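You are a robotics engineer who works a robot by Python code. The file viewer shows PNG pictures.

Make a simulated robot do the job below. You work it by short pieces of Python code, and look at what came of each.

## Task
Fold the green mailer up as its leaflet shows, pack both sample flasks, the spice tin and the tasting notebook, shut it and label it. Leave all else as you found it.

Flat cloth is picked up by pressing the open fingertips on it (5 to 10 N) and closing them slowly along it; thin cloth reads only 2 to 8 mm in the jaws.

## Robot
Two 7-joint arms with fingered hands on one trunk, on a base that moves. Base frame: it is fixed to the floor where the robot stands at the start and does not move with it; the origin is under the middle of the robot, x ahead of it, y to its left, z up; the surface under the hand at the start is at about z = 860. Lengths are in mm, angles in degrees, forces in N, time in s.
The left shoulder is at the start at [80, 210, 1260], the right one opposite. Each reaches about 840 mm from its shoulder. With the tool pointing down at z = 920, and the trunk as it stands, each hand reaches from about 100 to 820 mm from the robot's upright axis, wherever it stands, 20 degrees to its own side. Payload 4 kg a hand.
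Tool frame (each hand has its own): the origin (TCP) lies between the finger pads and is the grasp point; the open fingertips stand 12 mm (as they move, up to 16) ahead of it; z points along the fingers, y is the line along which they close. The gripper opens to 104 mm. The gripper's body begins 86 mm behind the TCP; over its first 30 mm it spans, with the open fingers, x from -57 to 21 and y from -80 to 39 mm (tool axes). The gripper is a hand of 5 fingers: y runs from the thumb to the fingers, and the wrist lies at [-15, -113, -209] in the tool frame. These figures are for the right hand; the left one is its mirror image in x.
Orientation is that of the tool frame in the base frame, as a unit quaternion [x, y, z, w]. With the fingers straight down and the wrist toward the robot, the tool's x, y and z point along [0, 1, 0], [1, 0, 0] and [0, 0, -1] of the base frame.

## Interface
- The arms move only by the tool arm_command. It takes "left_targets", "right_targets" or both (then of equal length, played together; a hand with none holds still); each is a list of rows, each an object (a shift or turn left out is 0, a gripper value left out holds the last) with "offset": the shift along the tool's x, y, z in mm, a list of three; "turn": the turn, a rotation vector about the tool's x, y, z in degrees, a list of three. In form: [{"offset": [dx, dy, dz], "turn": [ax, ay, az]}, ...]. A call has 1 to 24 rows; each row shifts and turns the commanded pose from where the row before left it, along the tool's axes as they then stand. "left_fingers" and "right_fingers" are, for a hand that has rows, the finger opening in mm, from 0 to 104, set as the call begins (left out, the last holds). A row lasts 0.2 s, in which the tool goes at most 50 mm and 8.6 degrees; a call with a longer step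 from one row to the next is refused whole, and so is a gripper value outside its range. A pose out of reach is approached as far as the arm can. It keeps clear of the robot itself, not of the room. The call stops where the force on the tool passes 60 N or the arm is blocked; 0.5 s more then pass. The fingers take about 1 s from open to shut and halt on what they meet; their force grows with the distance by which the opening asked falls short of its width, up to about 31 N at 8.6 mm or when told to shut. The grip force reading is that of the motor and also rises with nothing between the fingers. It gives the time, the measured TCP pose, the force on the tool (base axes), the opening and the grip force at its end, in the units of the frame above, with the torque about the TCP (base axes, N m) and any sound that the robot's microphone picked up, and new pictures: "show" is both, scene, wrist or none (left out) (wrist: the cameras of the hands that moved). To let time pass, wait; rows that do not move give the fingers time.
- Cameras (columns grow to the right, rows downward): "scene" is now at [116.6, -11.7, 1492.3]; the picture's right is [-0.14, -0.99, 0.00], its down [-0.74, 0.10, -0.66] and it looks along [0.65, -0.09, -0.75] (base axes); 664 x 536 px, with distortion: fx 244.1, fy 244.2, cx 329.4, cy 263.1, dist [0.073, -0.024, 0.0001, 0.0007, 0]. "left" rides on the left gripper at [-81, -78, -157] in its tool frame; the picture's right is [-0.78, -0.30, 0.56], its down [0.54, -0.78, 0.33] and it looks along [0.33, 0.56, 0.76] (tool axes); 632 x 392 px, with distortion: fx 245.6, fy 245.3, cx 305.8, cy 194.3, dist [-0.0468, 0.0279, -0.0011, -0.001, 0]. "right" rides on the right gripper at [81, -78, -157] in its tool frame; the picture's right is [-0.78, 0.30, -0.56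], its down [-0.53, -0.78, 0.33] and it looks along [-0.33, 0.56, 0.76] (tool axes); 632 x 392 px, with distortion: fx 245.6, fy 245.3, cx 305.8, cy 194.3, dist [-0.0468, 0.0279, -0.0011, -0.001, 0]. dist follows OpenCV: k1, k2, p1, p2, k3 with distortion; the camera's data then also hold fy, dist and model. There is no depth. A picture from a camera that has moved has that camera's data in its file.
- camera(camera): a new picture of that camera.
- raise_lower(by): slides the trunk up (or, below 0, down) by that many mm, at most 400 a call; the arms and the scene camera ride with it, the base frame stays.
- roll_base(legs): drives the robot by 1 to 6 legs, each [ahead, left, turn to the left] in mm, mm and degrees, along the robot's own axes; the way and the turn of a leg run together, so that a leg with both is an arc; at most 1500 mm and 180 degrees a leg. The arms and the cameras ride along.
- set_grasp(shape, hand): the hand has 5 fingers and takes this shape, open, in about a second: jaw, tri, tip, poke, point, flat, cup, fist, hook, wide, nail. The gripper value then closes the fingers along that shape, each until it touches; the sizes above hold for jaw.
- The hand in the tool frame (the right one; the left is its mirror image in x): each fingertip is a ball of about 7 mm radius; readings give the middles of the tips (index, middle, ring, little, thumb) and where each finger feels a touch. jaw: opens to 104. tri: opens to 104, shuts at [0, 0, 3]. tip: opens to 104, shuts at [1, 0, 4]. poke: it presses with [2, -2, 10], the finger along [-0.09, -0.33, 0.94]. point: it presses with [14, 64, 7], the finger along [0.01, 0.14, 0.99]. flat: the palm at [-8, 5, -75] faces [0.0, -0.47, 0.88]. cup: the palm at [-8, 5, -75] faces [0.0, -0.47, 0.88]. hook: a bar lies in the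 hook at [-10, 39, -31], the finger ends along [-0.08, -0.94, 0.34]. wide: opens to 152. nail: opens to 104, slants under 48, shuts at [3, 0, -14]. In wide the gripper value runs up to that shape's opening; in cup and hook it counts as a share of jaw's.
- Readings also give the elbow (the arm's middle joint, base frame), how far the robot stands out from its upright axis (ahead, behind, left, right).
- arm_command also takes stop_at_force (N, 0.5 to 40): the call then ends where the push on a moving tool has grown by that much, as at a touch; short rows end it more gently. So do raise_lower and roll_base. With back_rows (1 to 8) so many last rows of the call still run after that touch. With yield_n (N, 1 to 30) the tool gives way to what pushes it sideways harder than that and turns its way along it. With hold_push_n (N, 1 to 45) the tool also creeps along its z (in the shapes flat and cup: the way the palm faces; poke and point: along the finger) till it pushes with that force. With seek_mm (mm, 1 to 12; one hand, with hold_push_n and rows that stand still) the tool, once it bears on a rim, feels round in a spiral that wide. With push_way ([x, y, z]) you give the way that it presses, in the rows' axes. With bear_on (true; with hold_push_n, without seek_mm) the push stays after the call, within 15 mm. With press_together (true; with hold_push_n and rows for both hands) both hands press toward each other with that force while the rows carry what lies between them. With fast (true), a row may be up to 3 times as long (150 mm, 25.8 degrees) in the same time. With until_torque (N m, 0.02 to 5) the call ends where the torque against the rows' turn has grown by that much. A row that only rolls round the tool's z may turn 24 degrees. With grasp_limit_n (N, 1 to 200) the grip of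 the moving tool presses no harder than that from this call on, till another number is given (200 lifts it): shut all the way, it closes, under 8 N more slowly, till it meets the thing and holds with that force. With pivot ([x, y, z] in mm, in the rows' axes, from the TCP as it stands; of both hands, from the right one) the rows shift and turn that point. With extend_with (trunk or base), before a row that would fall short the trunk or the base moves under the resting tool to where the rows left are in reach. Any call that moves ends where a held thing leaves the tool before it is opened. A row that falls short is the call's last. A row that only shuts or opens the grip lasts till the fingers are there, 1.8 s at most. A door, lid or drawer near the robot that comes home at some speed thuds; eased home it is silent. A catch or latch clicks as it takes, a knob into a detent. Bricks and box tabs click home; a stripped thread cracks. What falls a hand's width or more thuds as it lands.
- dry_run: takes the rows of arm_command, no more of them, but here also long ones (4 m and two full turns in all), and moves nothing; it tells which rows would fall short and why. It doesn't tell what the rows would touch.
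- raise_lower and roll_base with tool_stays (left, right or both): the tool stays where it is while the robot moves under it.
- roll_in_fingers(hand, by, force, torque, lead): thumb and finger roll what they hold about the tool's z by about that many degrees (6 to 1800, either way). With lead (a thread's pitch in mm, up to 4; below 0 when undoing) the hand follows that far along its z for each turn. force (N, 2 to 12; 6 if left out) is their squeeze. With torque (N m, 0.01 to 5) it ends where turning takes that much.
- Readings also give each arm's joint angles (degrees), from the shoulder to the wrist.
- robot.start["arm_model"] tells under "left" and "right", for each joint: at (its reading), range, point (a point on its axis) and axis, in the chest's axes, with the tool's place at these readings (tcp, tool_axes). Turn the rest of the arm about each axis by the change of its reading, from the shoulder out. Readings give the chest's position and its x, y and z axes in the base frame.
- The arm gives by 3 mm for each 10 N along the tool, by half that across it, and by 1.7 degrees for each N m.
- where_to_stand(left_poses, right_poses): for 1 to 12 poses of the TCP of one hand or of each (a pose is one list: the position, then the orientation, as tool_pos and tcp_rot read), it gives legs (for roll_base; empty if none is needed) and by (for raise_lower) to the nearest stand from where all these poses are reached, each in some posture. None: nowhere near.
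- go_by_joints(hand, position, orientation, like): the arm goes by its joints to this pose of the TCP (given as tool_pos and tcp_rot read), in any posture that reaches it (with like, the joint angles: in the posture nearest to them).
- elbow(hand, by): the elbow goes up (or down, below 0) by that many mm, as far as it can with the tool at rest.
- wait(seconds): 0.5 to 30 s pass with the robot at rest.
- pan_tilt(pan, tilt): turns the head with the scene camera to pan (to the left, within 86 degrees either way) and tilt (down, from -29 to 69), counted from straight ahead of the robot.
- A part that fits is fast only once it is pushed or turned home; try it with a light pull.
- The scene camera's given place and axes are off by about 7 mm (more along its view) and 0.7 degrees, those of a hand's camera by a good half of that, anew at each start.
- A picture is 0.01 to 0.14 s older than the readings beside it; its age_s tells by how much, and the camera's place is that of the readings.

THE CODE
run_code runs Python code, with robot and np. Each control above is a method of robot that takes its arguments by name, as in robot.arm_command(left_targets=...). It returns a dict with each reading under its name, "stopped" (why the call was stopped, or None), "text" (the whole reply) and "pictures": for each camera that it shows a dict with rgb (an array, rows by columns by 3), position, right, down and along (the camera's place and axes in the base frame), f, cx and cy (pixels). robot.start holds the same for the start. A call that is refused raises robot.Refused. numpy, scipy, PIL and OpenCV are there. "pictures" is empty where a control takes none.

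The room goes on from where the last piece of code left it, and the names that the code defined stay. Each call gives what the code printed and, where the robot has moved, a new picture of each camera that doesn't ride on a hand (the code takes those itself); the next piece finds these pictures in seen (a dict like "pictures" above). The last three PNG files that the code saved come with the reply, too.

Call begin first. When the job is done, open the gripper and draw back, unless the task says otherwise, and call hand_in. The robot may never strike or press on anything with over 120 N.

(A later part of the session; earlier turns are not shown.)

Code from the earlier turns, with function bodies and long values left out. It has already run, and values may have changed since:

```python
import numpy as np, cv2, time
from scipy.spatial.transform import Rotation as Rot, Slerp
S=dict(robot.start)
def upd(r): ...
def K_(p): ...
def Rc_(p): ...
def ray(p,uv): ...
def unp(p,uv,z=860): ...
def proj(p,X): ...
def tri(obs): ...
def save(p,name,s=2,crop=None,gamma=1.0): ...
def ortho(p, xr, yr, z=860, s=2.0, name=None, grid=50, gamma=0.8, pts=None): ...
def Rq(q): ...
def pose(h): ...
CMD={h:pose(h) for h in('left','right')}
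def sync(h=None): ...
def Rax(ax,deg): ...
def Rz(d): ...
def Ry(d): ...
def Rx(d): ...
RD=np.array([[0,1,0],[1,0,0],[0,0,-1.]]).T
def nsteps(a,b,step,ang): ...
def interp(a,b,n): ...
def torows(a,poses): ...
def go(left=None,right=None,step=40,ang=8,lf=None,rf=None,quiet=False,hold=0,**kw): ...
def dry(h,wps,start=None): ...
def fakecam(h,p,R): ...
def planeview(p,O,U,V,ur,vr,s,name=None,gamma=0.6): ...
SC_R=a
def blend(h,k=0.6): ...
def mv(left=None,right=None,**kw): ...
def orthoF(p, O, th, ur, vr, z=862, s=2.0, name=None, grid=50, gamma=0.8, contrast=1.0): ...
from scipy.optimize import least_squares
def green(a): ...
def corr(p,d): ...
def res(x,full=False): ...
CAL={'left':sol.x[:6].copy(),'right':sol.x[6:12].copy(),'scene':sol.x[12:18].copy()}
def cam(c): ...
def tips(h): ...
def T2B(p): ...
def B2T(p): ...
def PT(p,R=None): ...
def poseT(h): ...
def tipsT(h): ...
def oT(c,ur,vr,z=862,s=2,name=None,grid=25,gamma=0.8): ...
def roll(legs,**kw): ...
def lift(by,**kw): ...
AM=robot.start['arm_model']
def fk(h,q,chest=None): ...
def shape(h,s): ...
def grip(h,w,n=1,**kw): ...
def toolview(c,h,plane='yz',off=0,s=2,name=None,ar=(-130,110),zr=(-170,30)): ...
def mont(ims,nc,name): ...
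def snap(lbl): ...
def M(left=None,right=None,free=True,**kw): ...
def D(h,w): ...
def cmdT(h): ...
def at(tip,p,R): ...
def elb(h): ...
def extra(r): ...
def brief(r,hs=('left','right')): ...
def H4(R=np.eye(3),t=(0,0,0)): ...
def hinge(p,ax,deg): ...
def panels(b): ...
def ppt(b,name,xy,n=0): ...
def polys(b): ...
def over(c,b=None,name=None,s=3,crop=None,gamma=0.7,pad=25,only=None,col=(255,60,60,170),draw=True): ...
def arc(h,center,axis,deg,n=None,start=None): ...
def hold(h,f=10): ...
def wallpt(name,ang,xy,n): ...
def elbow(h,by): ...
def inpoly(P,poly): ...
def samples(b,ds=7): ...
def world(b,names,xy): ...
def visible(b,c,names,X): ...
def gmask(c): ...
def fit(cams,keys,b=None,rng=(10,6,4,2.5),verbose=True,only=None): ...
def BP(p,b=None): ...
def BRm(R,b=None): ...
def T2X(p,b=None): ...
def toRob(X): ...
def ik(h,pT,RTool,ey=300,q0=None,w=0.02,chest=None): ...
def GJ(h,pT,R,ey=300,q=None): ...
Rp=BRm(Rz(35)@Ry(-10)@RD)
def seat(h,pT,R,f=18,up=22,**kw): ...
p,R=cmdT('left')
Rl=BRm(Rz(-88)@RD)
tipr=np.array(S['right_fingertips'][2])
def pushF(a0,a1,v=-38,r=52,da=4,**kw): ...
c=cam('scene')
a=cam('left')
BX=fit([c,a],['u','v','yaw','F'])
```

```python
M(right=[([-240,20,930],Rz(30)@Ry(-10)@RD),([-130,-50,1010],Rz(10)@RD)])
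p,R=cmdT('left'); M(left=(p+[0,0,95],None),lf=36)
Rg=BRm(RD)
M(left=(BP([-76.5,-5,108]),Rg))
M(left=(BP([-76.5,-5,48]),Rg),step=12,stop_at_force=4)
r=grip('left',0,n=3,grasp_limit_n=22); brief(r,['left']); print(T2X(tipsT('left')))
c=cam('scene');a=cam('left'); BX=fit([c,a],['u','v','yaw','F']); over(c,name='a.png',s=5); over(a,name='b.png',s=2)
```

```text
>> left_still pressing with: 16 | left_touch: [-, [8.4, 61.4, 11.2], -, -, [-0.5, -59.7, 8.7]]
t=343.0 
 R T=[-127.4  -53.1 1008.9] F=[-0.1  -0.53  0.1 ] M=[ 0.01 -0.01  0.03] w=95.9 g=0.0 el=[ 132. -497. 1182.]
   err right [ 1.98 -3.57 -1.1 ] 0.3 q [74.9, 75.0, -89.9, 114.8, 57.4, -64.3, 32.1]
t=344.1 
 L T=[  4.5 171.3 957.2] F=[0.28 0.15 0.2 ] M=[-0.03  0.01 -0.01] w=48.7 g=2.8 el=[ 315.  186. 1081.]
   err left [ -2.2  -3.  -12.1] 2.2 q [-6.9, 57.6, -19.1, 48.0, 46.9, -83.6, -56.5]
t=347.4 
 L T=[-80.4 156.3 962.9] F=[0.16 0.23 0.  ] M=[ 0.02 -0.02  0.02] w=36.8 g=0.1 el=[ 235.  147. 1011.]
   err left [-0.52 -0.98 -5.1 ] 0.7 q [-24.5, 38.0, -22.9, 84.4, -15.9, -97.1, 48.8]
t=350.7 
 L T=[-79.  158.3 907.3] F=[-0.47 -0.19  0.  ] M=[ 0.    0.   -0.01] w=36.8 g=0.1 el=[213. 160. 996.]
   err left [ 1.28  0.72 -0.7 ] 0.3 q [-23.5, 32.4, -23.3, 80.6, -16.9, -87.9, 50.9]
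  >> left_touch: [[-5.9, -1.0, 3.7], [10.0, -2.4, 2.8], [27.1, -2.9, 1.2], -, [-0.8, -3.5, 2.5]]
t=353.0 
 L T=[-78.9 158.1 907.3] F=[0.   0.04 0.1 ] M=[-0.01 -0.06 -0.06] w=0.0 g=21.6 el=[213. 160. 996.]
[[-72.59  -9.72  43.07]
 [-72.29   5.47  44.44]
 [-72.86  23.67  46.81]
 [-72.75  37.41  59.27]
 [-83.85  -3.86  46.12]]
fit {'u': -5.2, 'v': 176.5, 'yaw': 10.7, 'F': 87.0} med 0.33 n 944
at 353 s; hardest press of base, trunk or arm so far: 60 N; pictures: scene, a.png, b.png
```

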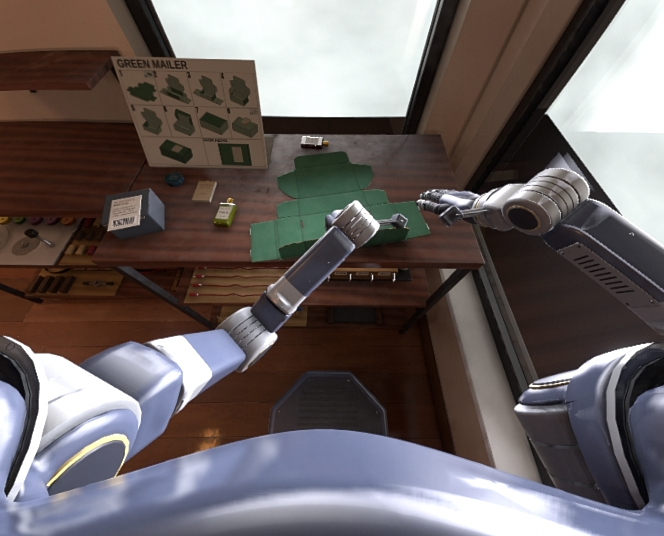

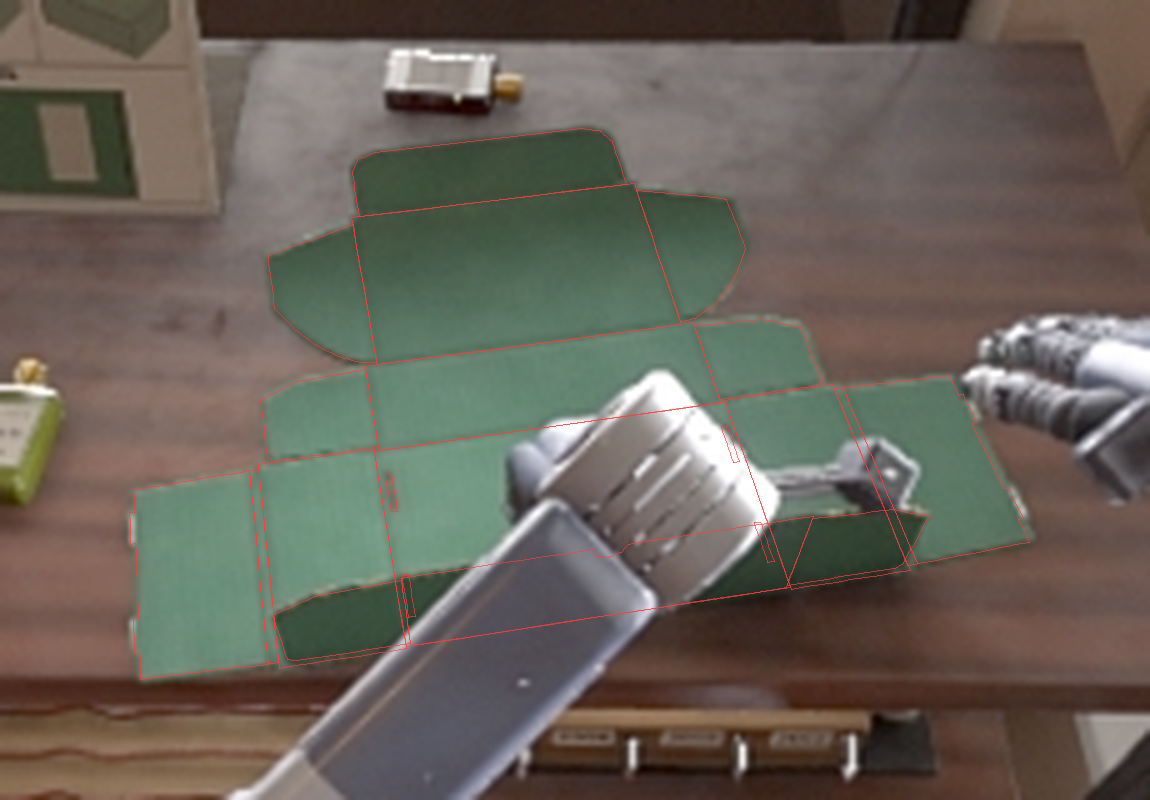

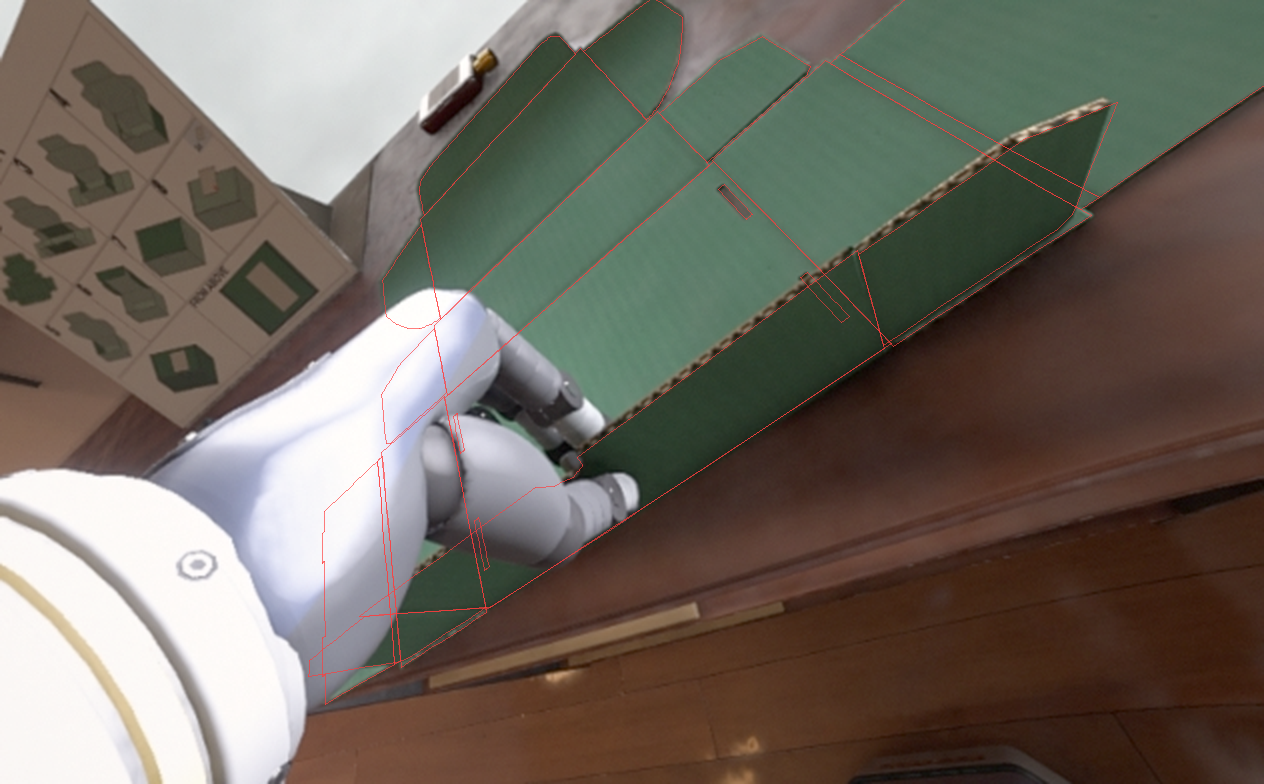

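```python
print(S['stands out']); elbow('right',-150); print(S['stands out'])
a=corr(SC_R,CAL['scene'])
save(a,'a.png',12,(300,220,380,300),0.5)
b0=dict(BX); b0.update(u=0,v=0,yaw=0,F=0)
for v in(-275,-350,-400,-450,-500): print(v,proj(a,T2B([[71,v,861],[-71,v,861]])))
```

```text
[583.0, 270.0, 293.0, 570.0]
  >> left_touch: [[-6.7, -0.1, 3.5], [9.7, -1.8, 3.0], [28.0, -2.3, 0.2], [42.4, -4.1, -12.3], [-0.1, -4.5, 2.3]]
elbow right [ 137. -398. 1035.] [66.4, 42.5, -63.6, 114.9, 40.7, -89.4, 10.0]
[583.0, 270.0, 293.0, 470.0]
-275 [[323.96 250.29]
 [348.4  271.01]]
-350 [[338.52 242.58]
 [363.32 261.89]]
-400 [[347.7  237.72]
 [372.7  256.16]]
-450 [[356.5  233.06]
 [381.67 250.69]]
-500 [[364.94 228.58]
 [390.26 245.46]]
at 355 s; hardest press of base, trunk or arm so far: 60 N; pictures: scene, a.png
```

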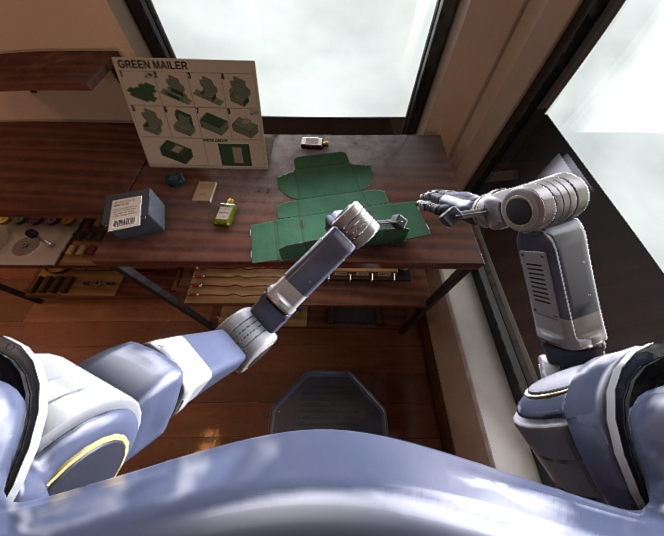

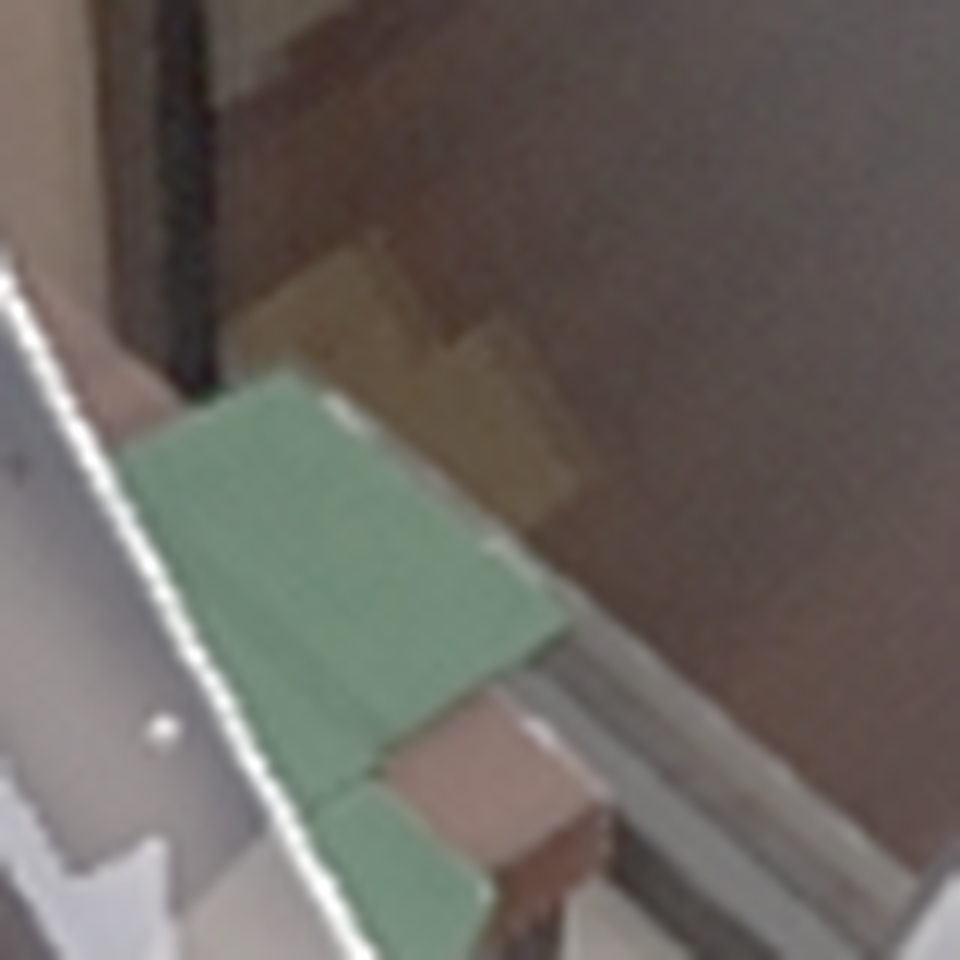

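```python
def carry(h,tgt,b=None,dz=0,step=7,da=2.5,**kw):
    b=b or BX; p,R=cmdT(h); pl=T2X(p,b); Rl_=Rz(b['yaw']).T@R
    n=int(np.ceil(max(abs(tgt[2]-b['yaw'])/da,np.hypot(tgt[0]-b['u'],tgt[1]-b['v'])/step,1))); W=[]
    for t in np.linspace(0,1,n+1)[1:]:
        bb=dict(u=b['u']+t*(tgt[0]-b['u']),v=b['v']+t*(tgt[1]-b['v']),yaw=b['yaw']+t*(tgt[2]-b['yaw']))
        W.append((BP(pl+[0,0,dz*min(1,t*n/2)],bb),BRm(Rl_,bb)))
    r=M(**{h:W},free=False,**kw)
    if not r['stopped']: b.update(u=tgt[0],v=tgt[1],yaw=tgt[2])
    return r
M(right=([-130,-30,1060],RD),quiet=True)
carry('left',(-25,178,0),dz=0.5)
carry('left',(-35,195,-40))
c=cam('scene');a=cam('left'); BX=fit([c,a],['u','v','yaw','F'],rng=(16,10,6,4,2.5)); over(c,name='a.png',s=4); over(a,name='b.png',s=2)
```

```text
>> left_touch: [[-7.6, -0.2, 4.3], [11.0, -2.3, 2.9], [27.1, -2.6, 0.9], -, [0.4, -5.2, 2.4]]
  >> left_touch: [[-7.5, 0.5, 3.9], [9.4, -2.5, 2.9], [26.6, -5.9, -0.1], -, [0.7, -4.5, 2.3]]
t=357.5 
 L T=[-100.6  174.7  907. ] F=[-0.28 -0.15  0.8 ] M=[-0.05 -0.06  0.06] w=0.0 g=22.2 el=[183. 180. 981.]
   err left [ 0.93  1.01 -1.08] 0.3 q [-19.0, 25.5, -24.3, 90.1, -13.4, -84.9, 38.7]
  >> left_touch: [[-8.0, -0.2, 3.8], [10.2, -3.0, 3.2], [26.0, -7.4, 1.3], -, [-0.8, -4.0, 1.6]]
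t=361.2 
 L T=[-96.9 241.1 908.3] F=[-0.08 -0.12  0.2 ] M=[ 0.01 -0.06  0.11] w=0.0 g=21.4 el=[168. 218. 973.]
   err left [-0.41  0.53  0.22] 0.2 q [0.9, 21.5, -19.6, 94.8, 20.8, -80.3, -20.0]
fit {'u': -34.5, 'v': 206.9, 'yaw': -31.1, 'F': 88.9} med 0.41 n 908
at 361 s; hardest press of base, trunk or arm so far: 60 N; pictures: scene, a.png, b.png
```

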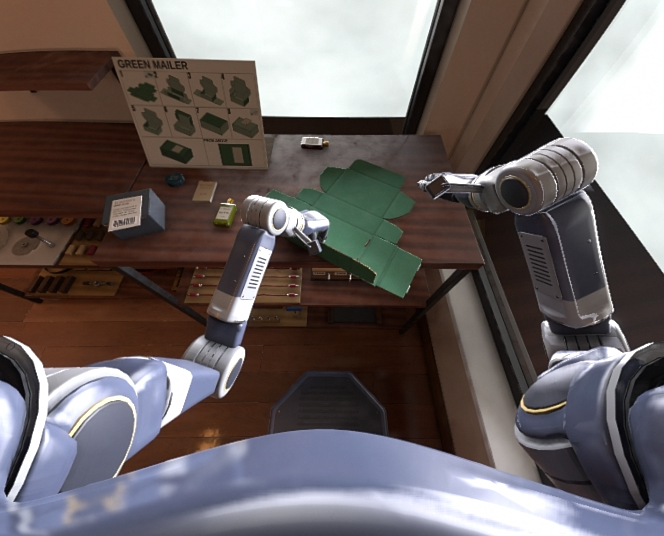

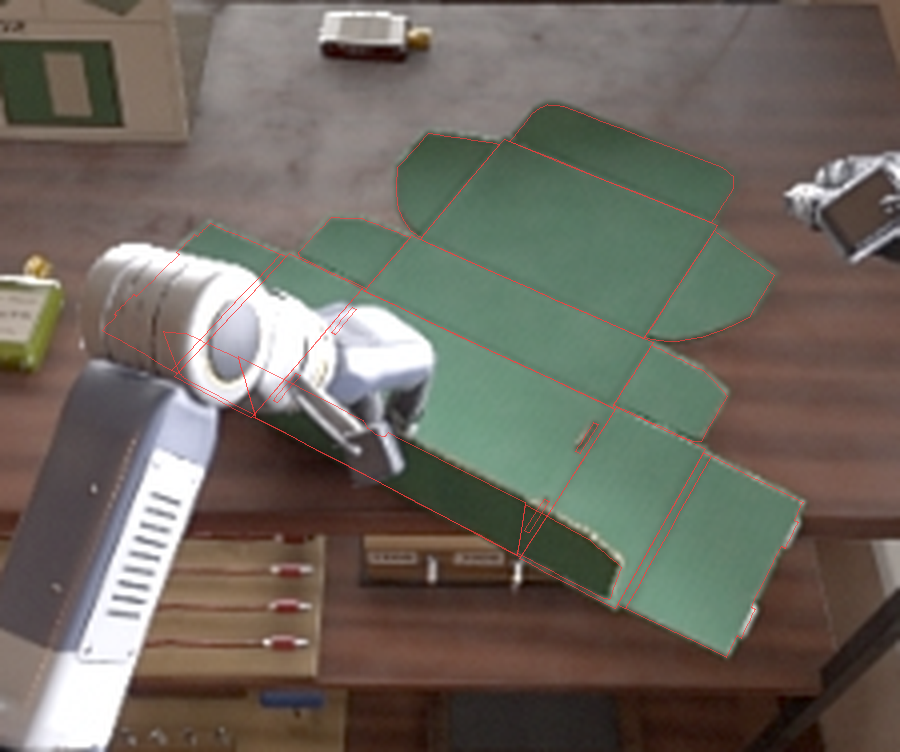

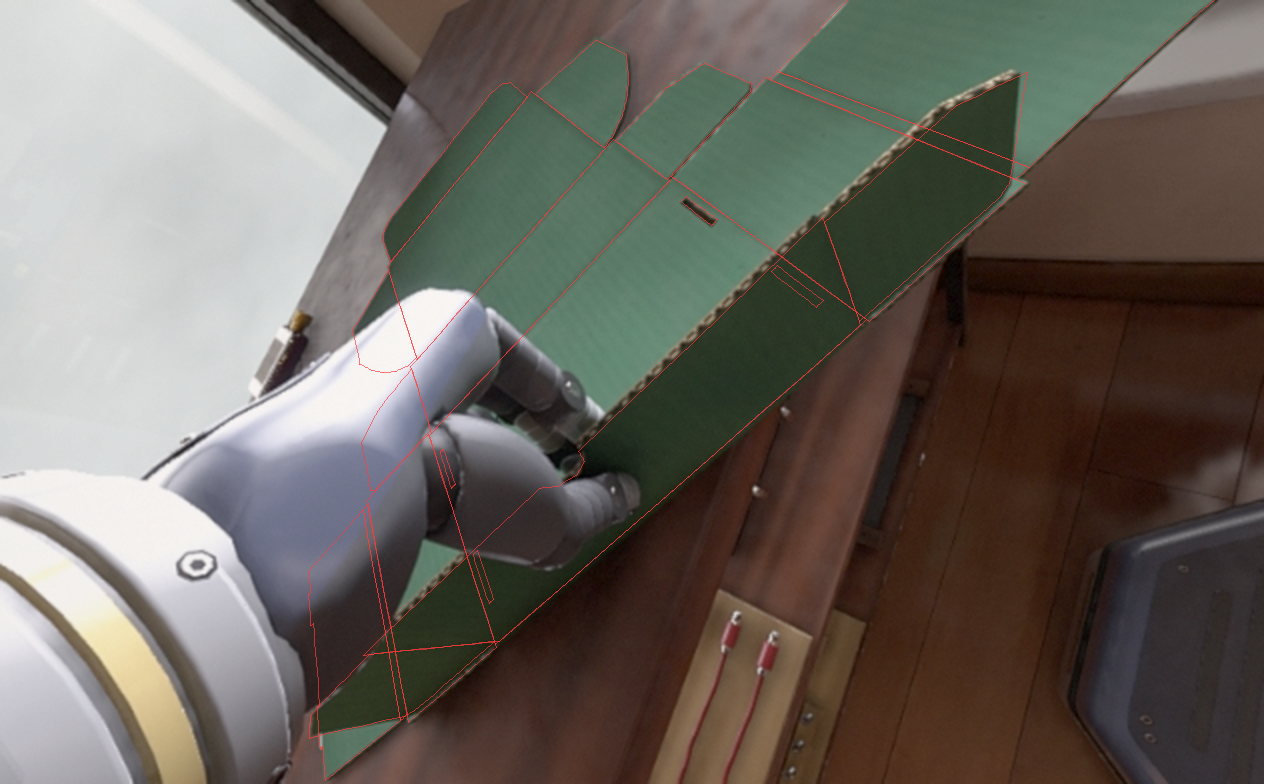

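```python
grip('left',0,n=2,grasp_limit_n=200)
carry('left',(-54,235,-90))
c=cam('scene');a=cam('left'); BX=fit([c,a],['u','v','yaw','F'],rng=(16,10,6,4,2.5)); over(c,name='a.png',s=4); over(a,name='b.png',s=2)
```

```text
>> left_touch: [[-6.9, -0.7, 3.4], [10.3, -2.9, 2.3], [26.4, -6.0, 0.1], -, [0.4, -4.4, 2.2]]
  >> left_touch: [[-6.0, 0.9, 3.0], [9.7, -2.4, 3.2], [25.3, -5.8, -0.3], -, [1.5, -4.1, 1.6]]
t=366.8 
 L T=[-56.4 305.5 908. ] F=[ 0.26  0.25 -0.9 ] M=[-0.02 -0.04  0.1 ] w=0.0 g=31.0 el=[ 277.  256. 1044.]
   err left [ 0.72 -0.02 -0.08] 0.4 q [10.6, 46.8, -22.0, 57.1, 54.1, -100.9, -85.6]
fit {'u': -53.5, 'v': 234.4, 'yaw': -89.8, 'F': 94.4} med 0.34 n 1044
at 367 s; hardest press of base, trunk or arm so far: 60 N; pictures: scene, a.png, b.png
```

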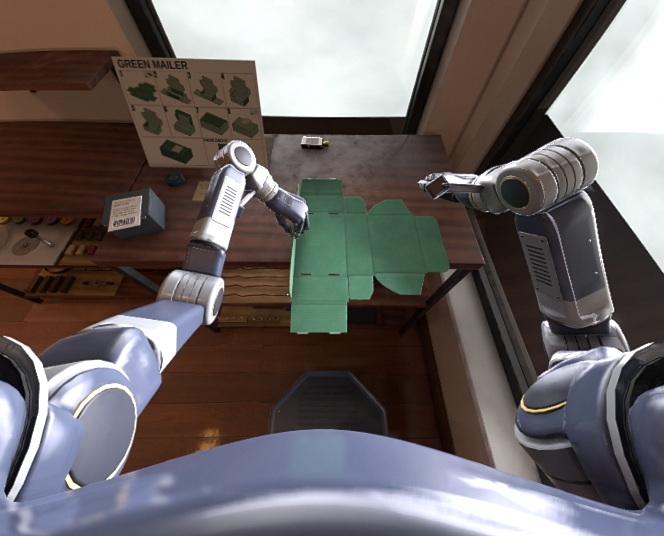

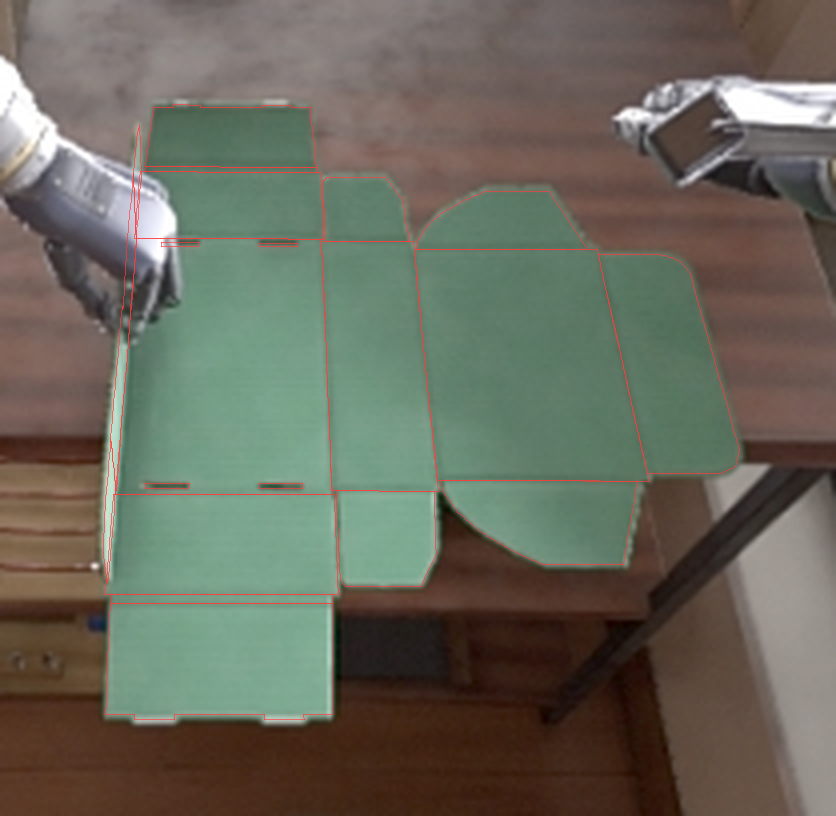

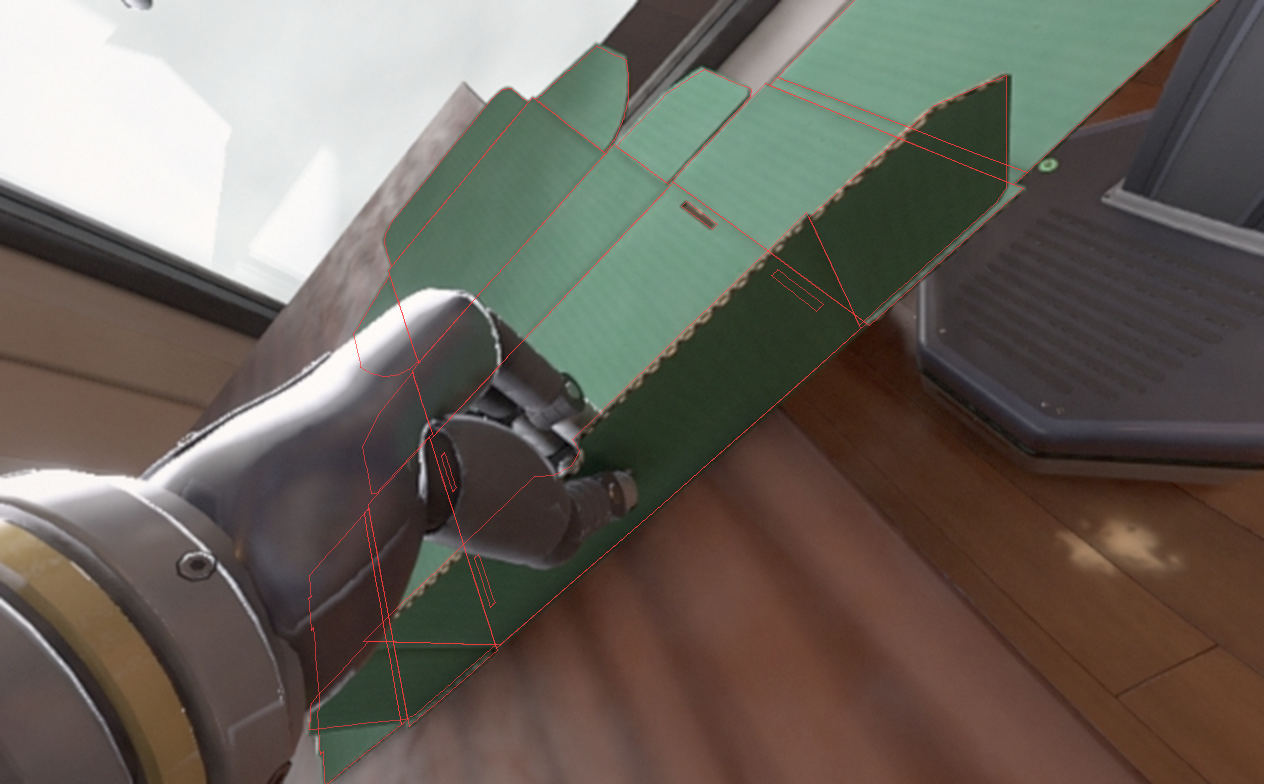

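```python
grip('left',36); p,R=cmdT('left'); M(left=(p+[0,0,62],None),step=15,quiet=True)
r=roll([[-80,0,0]])
BX['F']=90
Rl=Rz(-45)@RD
M(left=(BP([-8,-5,110]),Rl),lf=104)
c=cam('scene');a=cam('left'); BX=fit([c,a],['u','v','yaw','F'])
seat('left',BP([-8,-5,0]),Rl,16); print(T2X(tipsT('left')))
FT=np.array(S['right_fingertips']); print(FT)
def Rflat(yaw,pitch,roll=0): return Rz(yaw)@Ry(-pitch)@Rx(roll)@Ry(-32)@RD   # pitch>0: fingers point up
wp=[at(FT[1],[-215,-90,930],Rflat(5,-15)),at(FT[1],[-215,-90,820],Rflat(5,15)),at(FT[1],[-175,30,825],Rflat(20,20))]
D('right',wp)
for w in wp: print([np.round(x) for x in ik('right',*w,ey=320)])
print(tipsT('right'))
```

```text
base T [-670.08  210.63    0.  ] -0.40000000000000036 None [620.0, 270.0, 314.0, 480.0]
t=374.0 
 L T=[-59.7 243.1 968.6] F=[0.63 0.42 0.  ] M=[-0.02 -0.01  0.02] w=96.8 g=0.1 el=[ 286.  217. 1040.]
   err left [-1.06  0.89 -1.4 ] 0.2 q [0.0, 46.8, -17.8, 69.3, 30.1, -80.2, -24.6]
fit {'u': -57.9, 'v': 234.8, 'yaw': -93.4, 'F': 93.9} med 0.38 n 858
  >> left_still pressing with: 16 | left_touch: [-, [7.4, 59.5, 12.4], -, -, [0.0, -59.9, 8.1]]
t=382.3 
 L T=[-60.9 241.2 871.8] F=[-2.69  1.51 12.05] M=[-0.54 -0.69  0.01] w=95.5 g=0.1 el=[ 252.  213. 1014.]
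[[ 35.6   34.65   9.75]
 [ 24.65  46.55  10.74]
 [ 12.35  60.25  13.17]
 [ -0.64  67.18  32.2 ]
 [-45.86 -48.1    9.28]]
[[ 11.9  95.7 -25.4]
 [-11.1 105.7 -19.5]
 [-32.8  98.  -23.9]
 [-55.4  74.9 -36. ]
 [ 39.6  57.2 -46.8]]
right ['every row is in reach']
[array([-34., -43.,  44., 119.,  41., -33., -15.]), np.float64(0.0), array([-107., -320., 1049.]), array([ 193., -326., 1047.])]
[array([-47., -29.,  36.,  62.,  11.,  44.,   9.]), np.float64(0.0), array([ -39., -320., 1005.]), array([ 170., -329.,  789.])]
[array([-71., -21.,  46.,  53.,   8.,  49.,  10.]), np.float64(0.0), array([  25., -320.,  985.]), array([ 231., -280.,  769.])]
[[-114.64  -15.37 1086.37]
 [-104.6   -38.36 1080.49]
 [-112.3   -60.07 1084.87]
 [-135.41  -82.69 1096.9 ]
 [-153.22   12.29 1107.67]]
at 383 s; hardest press of base, trunk or arm so far: 60 N; pictures: scene
```

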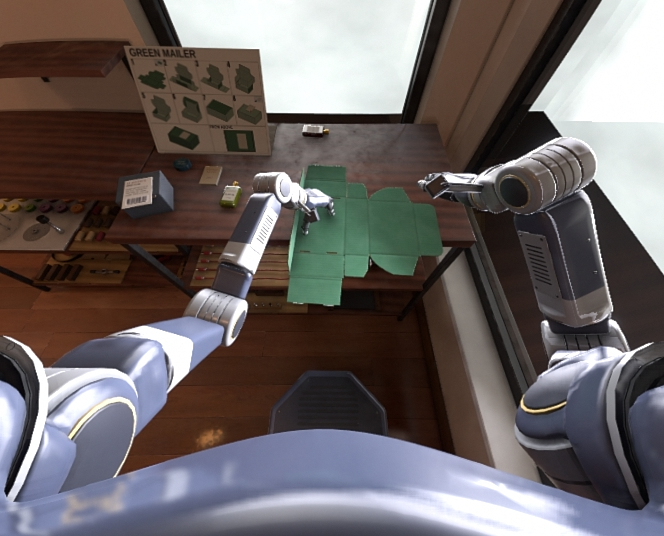

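```python
M(right=at(FT[1],[-200,-70,1000],Rflat(0,-20))); print(S['stands out'])
M(right=at(FT[1],[-240,-95,900],Rflat(0,0))); print(S['stands out'])
M(right=at(FT[1],[-240,-95,815],Rflat(3,15))); print(S['stands out'])
M(right=at(FT[1],[-175,30,820],Rflat(20,20))); print(S['stands out'],tipsT('right'))
save(cam('right'),'a.png',2,gamma=0.7)
```

```text
>> left_still pressing with: 16 | left_touch: [-, [8.2, 63.0, 10.2], -, -, [-3.9, -62.5, 8.2]]
t=387.5 
 R T=[-298.4  -59.7  958.8] F=[ 0.45 -0.22 -0.1 ] M=[-0.03  0.    0.  ] w=95.9 g=0.1 el=[ 67. -63. 998.]
   err right [ 0.76 -0.97 -0.15] 0.2 q [91.6, -26.9, -50.2, 134.3, 16.0, -82.7, -48.4]
[689.0, 270.0, 275.0, 332.0]
  >> left_still pressing with: 16 | left_touch: [-, [9.2, 62.7, 10.6], -, -, [-2.9, -61.6, 7.8]]
t=389.8 
 R T=[-319.9  -84.5  829.8] F=[ 0.23 -0.67  0.1 ] M=[ 0.02  0.01 -0.02] w=95.9 g=0.0 el=[  68.  -29. 1023.]
   err right [-0.71 -0.47  2.35] 0.1 q [86.6, -33.6, -12.5, 104.8, 66.4, -69.3, -102.0]
[690.0, 270.0, 275.0, 355.0]
  >> left_still pressing with: 16 | left_touch: [-, [7.9, 62.7, 11.3], -, -, [-3.6, -62.1, 8.4]]
t=391.4 
 R T=[-298.1  -87.8  725.4] F=[0.71 0.03 0.7 ] M=[0.02 0.02 0.01] w=95.9 g=0.1 el=[  71. -109.  981.]
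   err right [ 0.03 -0.92  1.  ] 0.1 q [86.5, -16.8, -12.7, 62.4, 91.9, -74.3, -134.1]
[690.0, 270.0, 275.0, 374.0]
  >> left_still pressing with: 16 | left_touch: [-, [7.3, 62.1, 11.0], -, -, [-2.9, -62.8, 7.4]]
t=393.1 
 R T=[-225.5   23.5  720.9] F=[ 0.13 -0.69 -0.1 ] M=[-0.02  0.03  0.02] w=95.9 g=0.0 el=[  62. -146.  970.]
   err right [ 0.05  0.09 -3.8 ] 0.2 q [82.2, -10.3, -38.2, 50.6, 104.6, -68.0, -141.7]
[690.0, 270.0, 275.0, 337.0] [[-192.82   48.23  811.83]
 [-174.78   30.33  816.08]
 [-175.06    7.13  812.77]
 [-189.66  -22.27  802.11]
 [-240.46   60.32  794.74]]
at 394 s; hardest press of base, trunk or arm so far: 60 N; pictures: scene, a.png
```

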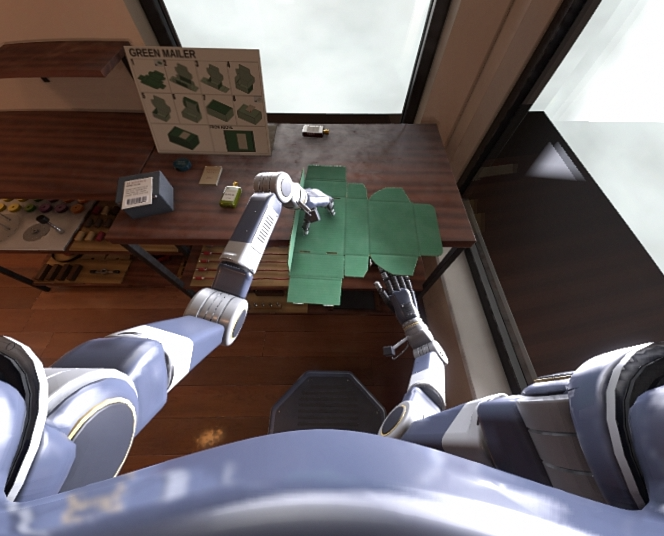

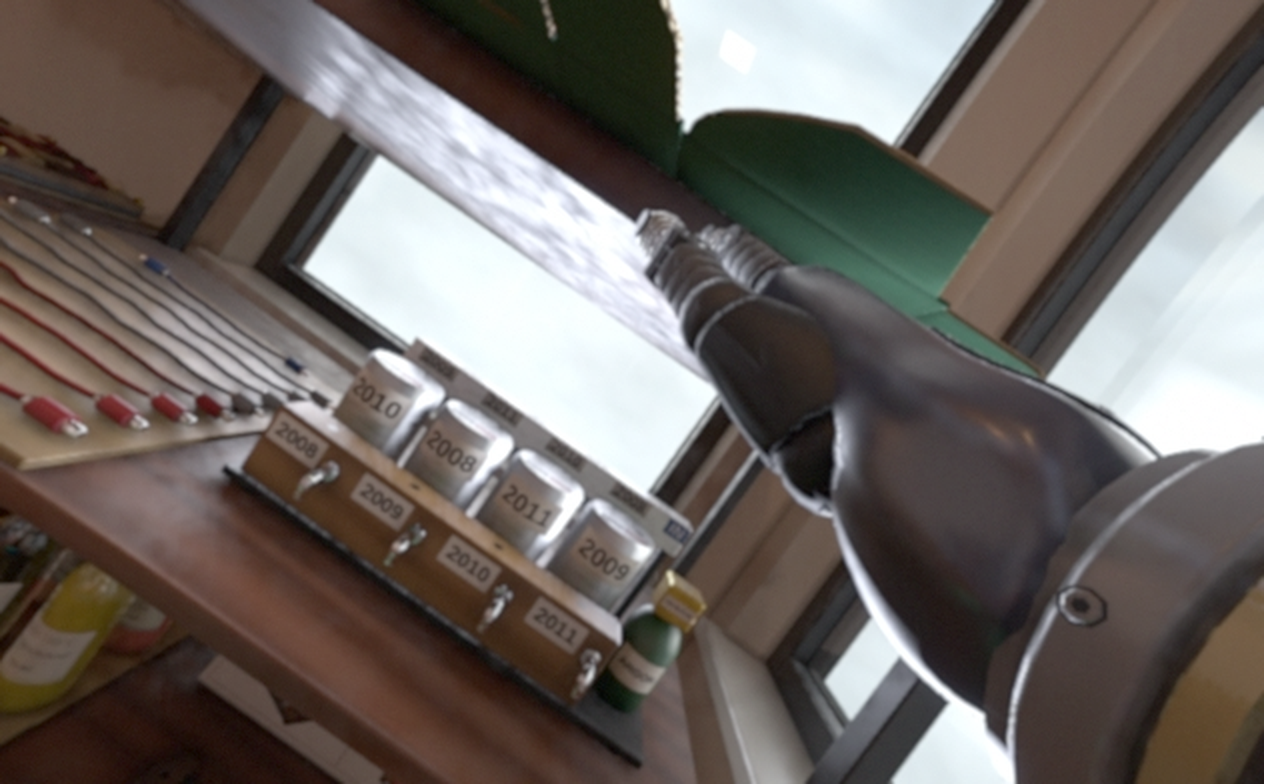

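```python
def ikloc(h,p,R,q0,ey,wq=0.02):
    rg=np.array(AM[h]['range']); sg=1 if h=='left' else -1; q0=np.array(q0,float)
    def f(q):
        a,B,pts=fk(h,q); e=toRob(pts[3])
        return np.r_[a-p,np.degrees(Rot.from_matrix(B@R.T).as_rotvec())*4,(sg*e[1]-ey)*0.1,(q-q0)*wq]
    return least_squares(f,np.clip(q0,rg[:,0]+1,rg[:,1]-1),bounds=(rg[:,0]+0.5,rg[:,1]-0.5),max_nfev=60).x
def swivel(h,ey,maxdev=6,do=True):
    sg=1 if h=='left' else -1
    q=np.array(S[h+'_joint angles']); p,R,pts=fk(h,q); e0=sg*toRob(pts[3])[1]
    path=[q]
    for y in np.linspace(e0,ey,int(abs(ey-e0)/10)+2)[1:]: path.append(ikloc(h,p,R,path[-1],y))
    keys=[0]
    def dev(i,j):
        return max(np.linalg.norm(fk(h,path[i]+(path[j]-path[i])*t)[0]-p) for t in(0.25,0.5,0.75))
    while keys[-1]<len(path)-1:
        i=keys[-1]; j=i+1
        while j+1<len(path) and dev(i,j+1)<maxdev: j+=1
        keys.append(j)
    for i,j in zip(keys[:-1],keys[1:]):
        print(' sw',np.round(path[j]),round(dev(i,j),1),np.round(toRob(fk(h,path[j])[2][3])))
        if do:
            P,RB=CMD[h]
            r=upd(robot.go_by_joints(hand=h,position=[float(x) for x in P],orientation=[float(x) for x in Rot.from_matrix(RB).as_quat()],like=[float(x) for x in path[j]]))
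            if r['stopped']: print(r['stopped']); break
    if do: extra(r); brief(r,[h]); print(S[h+'_joint angles'])
swivel('right',340,do=False)
```

```text
sw [  47.   -7.  -16.   51.  118.  -62. -144.] 4.5 [  36. -172.  966.]
 sw [   4.   -7.   15.   51.  132.  -58. -148.] 3.7 [  22. -201.  966.]
 sw [ -35.  -11.   40.   51.  150.  -54. -154.] 5.2 [  14. -242.  969.]
 sw [ -53.  -14.   46.   51.  163.  -52. -160.] 1.6 [  16. -272.  974.]
at 394 s; hardest press of base, trunk or arm so far: 60 N; pictures: none, as the robot has not moved
```

```python
def jac(h,q):
    p,R,_=fk(h,q); J=np.zeros((6,7))
    for i in range(7):
        d=np.zeros(7);d[i]=0.01; a,B,_=fk(h,q+d); J[:3,i]=(a-p)/0.01; J[3:,i]=np.degrees(Rot.from_matrix(B@R.T).as_rotvec())/0.01*4
    return p,R,J
def sim(h,wps,q0=None,W=None,show=True):
    q=np.array(q0 if q0 is not None else S[h+'_joint angles'],float); W=np.ones(7) if W is None else np.array(W,float)
    p,R,_=fk(h,q); cur=(p,R); out=[]
    if isinstance(wps,tuple): wps=[wps]
    for w in wps:
        tg=PT(*w)
        for P_,R_ in interp(cur,tg,nsteps(cur,tg,12,3)):
            for it in range(2):
                p,R,J=jac(h,q); e=np.r_[P_-p,np.degrees(Rot.from_matrix(R_@R.T).as_rotvec())*4]
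                Jw=J*W; q=q+W*(Jw.T@np.linalg.solve(Jw@Jw.T+0.02*np.eye(6),e))
        cur=tg; out.append(q.copy())
        if show: print('  sim',np.round(q),'el',np.round(toRob(fk(h,q)[2][3])),'err',round(float(np.linalg.norm(fk(h,q)[0]-tg[0])),1))
    return out
o=sim('right',[at(FT[1],[-240,-95,900],Rflat(0,0)),at(FT[1],[-240,-95,815],Rflat(3,15)),at(FT[1],[-175,30,820],Rflat(20,20))],q0=[91.6,-26.9,-50.2,134.3,16,-82.7,-48.4])
def backpose(th,r,v,R,gap=0,b=None):
    b=dict(b or BX); b['B']=th; b['lid']=0
    A=panels(b)['B'][0]; n=A[:3,2]; P=(A@np.array([76.5+r,v,0,1]))[:3]
    T=FT@R.T; p=P-T[0]
    return (p-n*(((p+T[:4]-P)@n).max()+9+gap),R)
def RB_(th): return Rflat(np.interp(th,[0,45,90,115],[20,32,47,55]),np.interp(th,[0,45,90,115],[20,12,-3,-12]))
wpB=[backpose(th,105,-92,RB_(th)) for th in range(0,106,15)]
print('a');o=sim('right',wpB,q0=[4,-7,15,51,132,-58,-148])
print('b');o=sim('right',wpB)
print('c');o=sim('right',wpB,q0=[-53,-14,46,51,163,-52,-160])
```

```text
sim [  89.  -34.  -14.  104.   65.  -70. -103.] el [  72.  -28. 1023.] err 0.0
  sim [  94.  -17.  -16.   62.   88.  -76. -134.] el [  81. -105.  980.] err 0.0
  sim [  92.  -12.  -43.   51.   99.  -70. -141.] el [  68. -134.  971.] err 0.0
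a
  sim [   2.   -7.   12.   59.  132.  -49. -143.] el [  23. -204.  966.] err 0.0
  sim [  -0.  -10.   17.   70.  118.  -47. -127.] el [  10. -206.  969.] err 0.0
  sim [  -3.  -11.   20.   79.  105.  -47. -113.] el [   6. -208.  970.] err 0.0
  sim [  -6.  -10.   22.   85.   94.  -49. -101.] el [   8. -210.  969.] err 0.0
  sim [ -8.  -8.  24.  92.  80. -53. -86.] el [  19. -211.  967.] err 0.0
  sim [ -9.  -4.  24.  96.  68. -60. -76.] el [  39. -209.  963.] err 0.0
  sim [-11.   1.  24.  98.  59. -67. -69.] el [  65. -205.  961.] err 0.0
  sim [-12.   6.  22.  97.  51. -74. -64.] el [  93. -200.  961.] err 0.0
b
  sim [  81.  -11.  -44.   59.  106.  -60. -136.] el [  54. -140.  970.] err 0.0
  sim [  77.  -13.  -39.   70.   94.  -61. -122.] el [  48. -132.  973.] err 0.0
  sim [  74.  -13.  -37.   79.   86.  -62. -111.] el [  44. -133.  973.] err 0.0
  sim [  71.  -13.  -38.   85.   79.  -63. -102.] el [  41. -138.  972.] err 0.0
  sim [ 68. -10. -40.  92.  71. -64. -90.] el [  42. -153.  969.] err 0.0
  sim [ 65.  -5. -45.  96.  64. -66. -78.] el [  49. -178.  964.] err 0.0
  sim [ 61.   1. -49.  98.  60. -66. -68.] el [  63. -213.  961.] err 0.0
  sim [ 56.   9. -54.  97.  57. -66. -58.] el [  87. -251.  964.] err 0.0
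c
  sim [ -55.  -14.   48.   59.  161.  -43. -156.] el [  20. -270.  973.] err 0.0
  sim [ -60.  -21.   49.   70.  159.  -35. -147.] el [   7. -305.  985.] err 0.0
  sim [ -67.  -27.   51.   79.  157.  -28. -139.] el [   8. -341. 1000.] err 0.0
  sim [ -75.  -34.   54.   85.  156.  -22. -132.] el [  20. -377. 1018.] err 0.0
  sim [ -88.  -44.   56.   92.  157.  -14. -123.] el [  54. -425. 1052.] err 0.0
  sim [-100.  -54.   57.   96.  160.   -7. -115.] el [ 105. -460. 1096.] err 0.0
  sim [-111.  -65.   57.   98.  164.   -4. -108.] el [ 163. -474. 1143.] err 0.0
  sim [-122.  -74.   56.   97.  169.   -2. -102.] el [ 221. -466. 1192.] err 0.0
at 394 s; hardest press of base, trunk or arm so far: 60 N; pictures: none, as the robot has not moved
```

```python
def line(a,b,r0,r1=None,n=None):
    a=np.array(a,float);b=np.array(b,float);r1=r0 if r1 is None else r1;n=n or max(2,int(np.linalg.norm(b-a)/7)+1)
    return [np.r_[a+(b-a)*t,r0+(r1-r0)*t] for t in np.linspace(0,1,n)]
MCP=np.array([[9,30,-82],[-10,32,-80],[-28,28,-81],[-44,20,-85.]])
def handmodel(h,shape,tp):
    tp=np.array(tp,float).copy()
    if h=='left': tp[:,0]*=-1
    G={}
    G['wrist']=line((-15,-55,-135),(-15,-113,-209),34,42)+line((-15,-113,-209),(-15,-155,-265),42,58)
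    G['palm']=line((-2,-42,-113),(9,25,-82),17,13)+line((-15,-42,-113),(-17,27,-81),19,13)+line((-28,-42,-113),(-44,17,-86),17,13)
    G['cam']=[np.array([81,-78,-157,24.])]+line((81,-84,-167),(15,-105,-195),9)
    for i,nm in enumerate(['index','middle','ring','little']):
        L=[(50,28,22),(53,31,23),(50,28,22),(40,22,20)][i]; m=MCP[i]; d=tp[i]-m; dist=np.linalg.norm(d); l1=L[0];l2=(L[1]+L[2])*0.95
        if dist<l1+l2-1:
            a_=(l1*l1-l2*l2+dist*dist)/(2*dist); hh=np.sqrt(max(l1*l1-a_*a_,0)); n=np.cross([1,0,0],d); n/=np.linalg.norm(n); n=-n
            pip=m+d/dist*a_+n*hh
        else: pip=m+d*l1/(l1+l2)
        G[nm]=line(m,pip,9.5,9)+line(pip,tp[i],9,7.5)
    tb=np.array([4,-26,-92.])
    if shape in('flat','hook','cup','poke','point','fist'): k=tb+(tp[4]-tb)*0.45
    else: k=np.array([3,-32+min(0,(tp[4][1]+10))*0.22,-52.])
    G['thumb']=line(tb,k,15,12)+line(k,tp[4],10,8)
    G={k:np.array(v) for k,v in G.items()}
    if h=='left':
        for v in G.values(): v[:,0]*=-1
    return G
def pdist(Pl,poly):
    poly=np.array(poly,float); ins=inpoly(Pl[:,:2],poly); d=np.full(len(Pl),1e9)
    for i in range(len(poly)):
        a=poly[i];e=poly[(i+1)%len(poly)]-a; t=np.clip(((Pl[:,:2]-a)@e)/(e@e),0,1); d=np.minimum(d,np.linalg.norm(Pl[:,:2]-a-t[:,None]*e,axis=1))
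    d[ins]=0; return np.hypot(d,Pl[:,2])
def hw(G,pose_): return {k:np.c_[v[:,:3]@pose_[1].T+pose_[0],v[:,3]] for k,v in G.items()}
def clear(G,pose_,b=None,thr=8,other=None,lbl=''):
    b=b or BX; Wd_=hw(G,pose_); out=[]
    P=panels(b)
    for k,X in Wd_.items():
        for nm,(A,v) in P.items():
            if nm.startswith('slot'): continue
            Pl=(np.c_[X[:,:3],np.ones(len(X))]@np.linalg.inv(A).T)[:,:3]; d=(pdist(Pl,v)-X[:,3]-1).min()
            if d<thr: out.append(f'{k}-{nm}:{d:.0f}')
        dt=np.linalg.norm(np.c_[np.maximum(-124-X[:,0],0),np.maximum(X[:,2]-860,0)+np.maximum(825-X[:,2],0)],axis=1)-X[:,3]
        if dt.min()<thr: out.append(f'{k}-table:{dt.min():.0f}')
        if other is not None:
            for k2,Y in other.items():
                d=(np.linalg.norm(X[:,None,:3]-Y[None,:,:3],axis=2)-X[:,None,3]-Y[None,:,3]).min()
                if d<25: out.append(f'{k}-O{k2}:{d:.0f}')
    print(lbl,' '.join(out))
def GH(h): return handmodel(h,S[h+'_shape'],S[h+'_fingertips'])
swivel('right',222)
c=cam('scene');a=cam('left'); BX=fit([c,a],['u','v','yaw','F'])
GR=GH('right');GL=GH('left'); OL=hw(GL,poseT('left'))
wpB=[]
for th in range(0,111,10):
    w=backpose(th,105,-92,RB_(th)); wpB.append(w); b=dict(BX);b['B']=th
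    clear(GR,w,b,other=OL,lbl=f'{th} R'); b['lid']=12; clear(GL,poseT('left'),b,lbl='     L',thr=3)
o=sim('right',wpB[::2])
```

```text
sw [  47.   -7.  -16.   51.  118.  -62. -144.] 4.5 [  36. -172.  966.]
 sw [   4.   -7.   15.   51.  131.  -58. -148.] 3.8 [  22. -201.  966.]
 sw [ -19.   -9.   30.   51.  140.  -56. -151.] 2.0 [  17. -223.  966.]
  >> left_still pressing with: 16 | left_touch: [-, [8.3, 61.8, 11.2], -, -, [-1.3, -61.0, 8.1]]
t=402.3 
 R T=[-224.3   23.   722.9] F=[-0.36 -0.27  0.2 ] M=[-0.    0.01  0.01] w=95.9 g=0.1 el=[  16. -215.  964.]
[-12.3, -8.5, 26.1, 51.2, 137.8, -56.0, -149.3]
fit {'u': -57.9, 'v': 235.5, 'yaw': -93.5, 'F': 94.2} med 0.39 n 819
0 R index-lid:-1 index-dR:-10 middle-lid:-8 middle-dR:-10 ring-lid:-4 ring-dR:-6 little-dR:5
     L index-base:2 middle-base:2 thumb-base:-0 thumb-table:2
10 R index-lid:-3 index-dR:-9 middle-lid:-6 middle-dR:-9 ring-lid:1 ring-dR:-0
     L index-base:2 middle-base:2 thumb-base:-0 thumb-table:2
20 R index-lid:-3 index-dR:-9 middle-lid:-3 middle-dR:-4 ring-dR:8
     L index-base:2 middle-base:2 thumb-base:-0 thumb-table:2
30 R index-lid:-1 index-dR:-4 middle-lid:3 middle-dR:3
     L index-base:2 middle-base:2 thumb-base:-0 thumb-table:2
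40 R index-lid:0 index-dR:1 middle-lid:6
     L index-base:2 middle-base:2 thumb-base:-0 thumb-table:2
50 R index-lid:0 index-dR:3 middle-lid:8
     L index-base:2 middle-base:2 thumb-base:-0 thumb-table:2
60 R index-lid:0 index-dR:5
     L index-base:2 middle-base:2 thumb-base:-0 thumb-table:2
70 R index-lid:0 index-dR:7
     L index-base:2 middle-base:2 thumb-base:-0 thumb-table:2
80 R index-lid:0 middle-lid:7
     L index-base:2 middle-base:2 thumb-base:-0 thumb-table:2
90 R index-lid:0 middle-lid:6
     L index-base:2 middle-base:2 thumb-base:-0 thumb-table:2
100 R index-lid:0 middle-lid:5
     L cam-lid:-1 cam-dR:-3 index-base:2 middle-base:2 thumb-base:-0 thumb-table:2
110 R index-lid:0 middle-lid:3
     L wrist-tuck:-5 palm-lid:2 cam-lid:-11 cam-tuck:2 cam-dR:-15 index-base:2 index-lid:3 middle-base:2 thumb-base:-0 thumb-table:2
  sim [ -14.   -8.   23.   59.  138.  -47. -145.] el [  19. -219.  966.] err 0.0
  sim [ -19.  -12.   30.   74.  120.  -43. -125.] el [   2. -229.  970.] err 0.0
  sim [ -25.  -13.   36.   84.  104.  -43. -106.] el [  -1. -237.  971.] err 0.0
  sim [-31. -11.  42.  92.  83. -49. -85.] el [  13. -237.  968.] err 0.0
  sim [-33.  -4.  46.  97.  66. -61. -72.] el [  45. -218.  962.] err 0.0
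  sim [-33.   6.  46.  98.  52. -73. -66.] el [  85. -191.  960.] err 0.0
at 404 s; hardest press of base, trunk or arm so far: 60 N; pictures: scene
```

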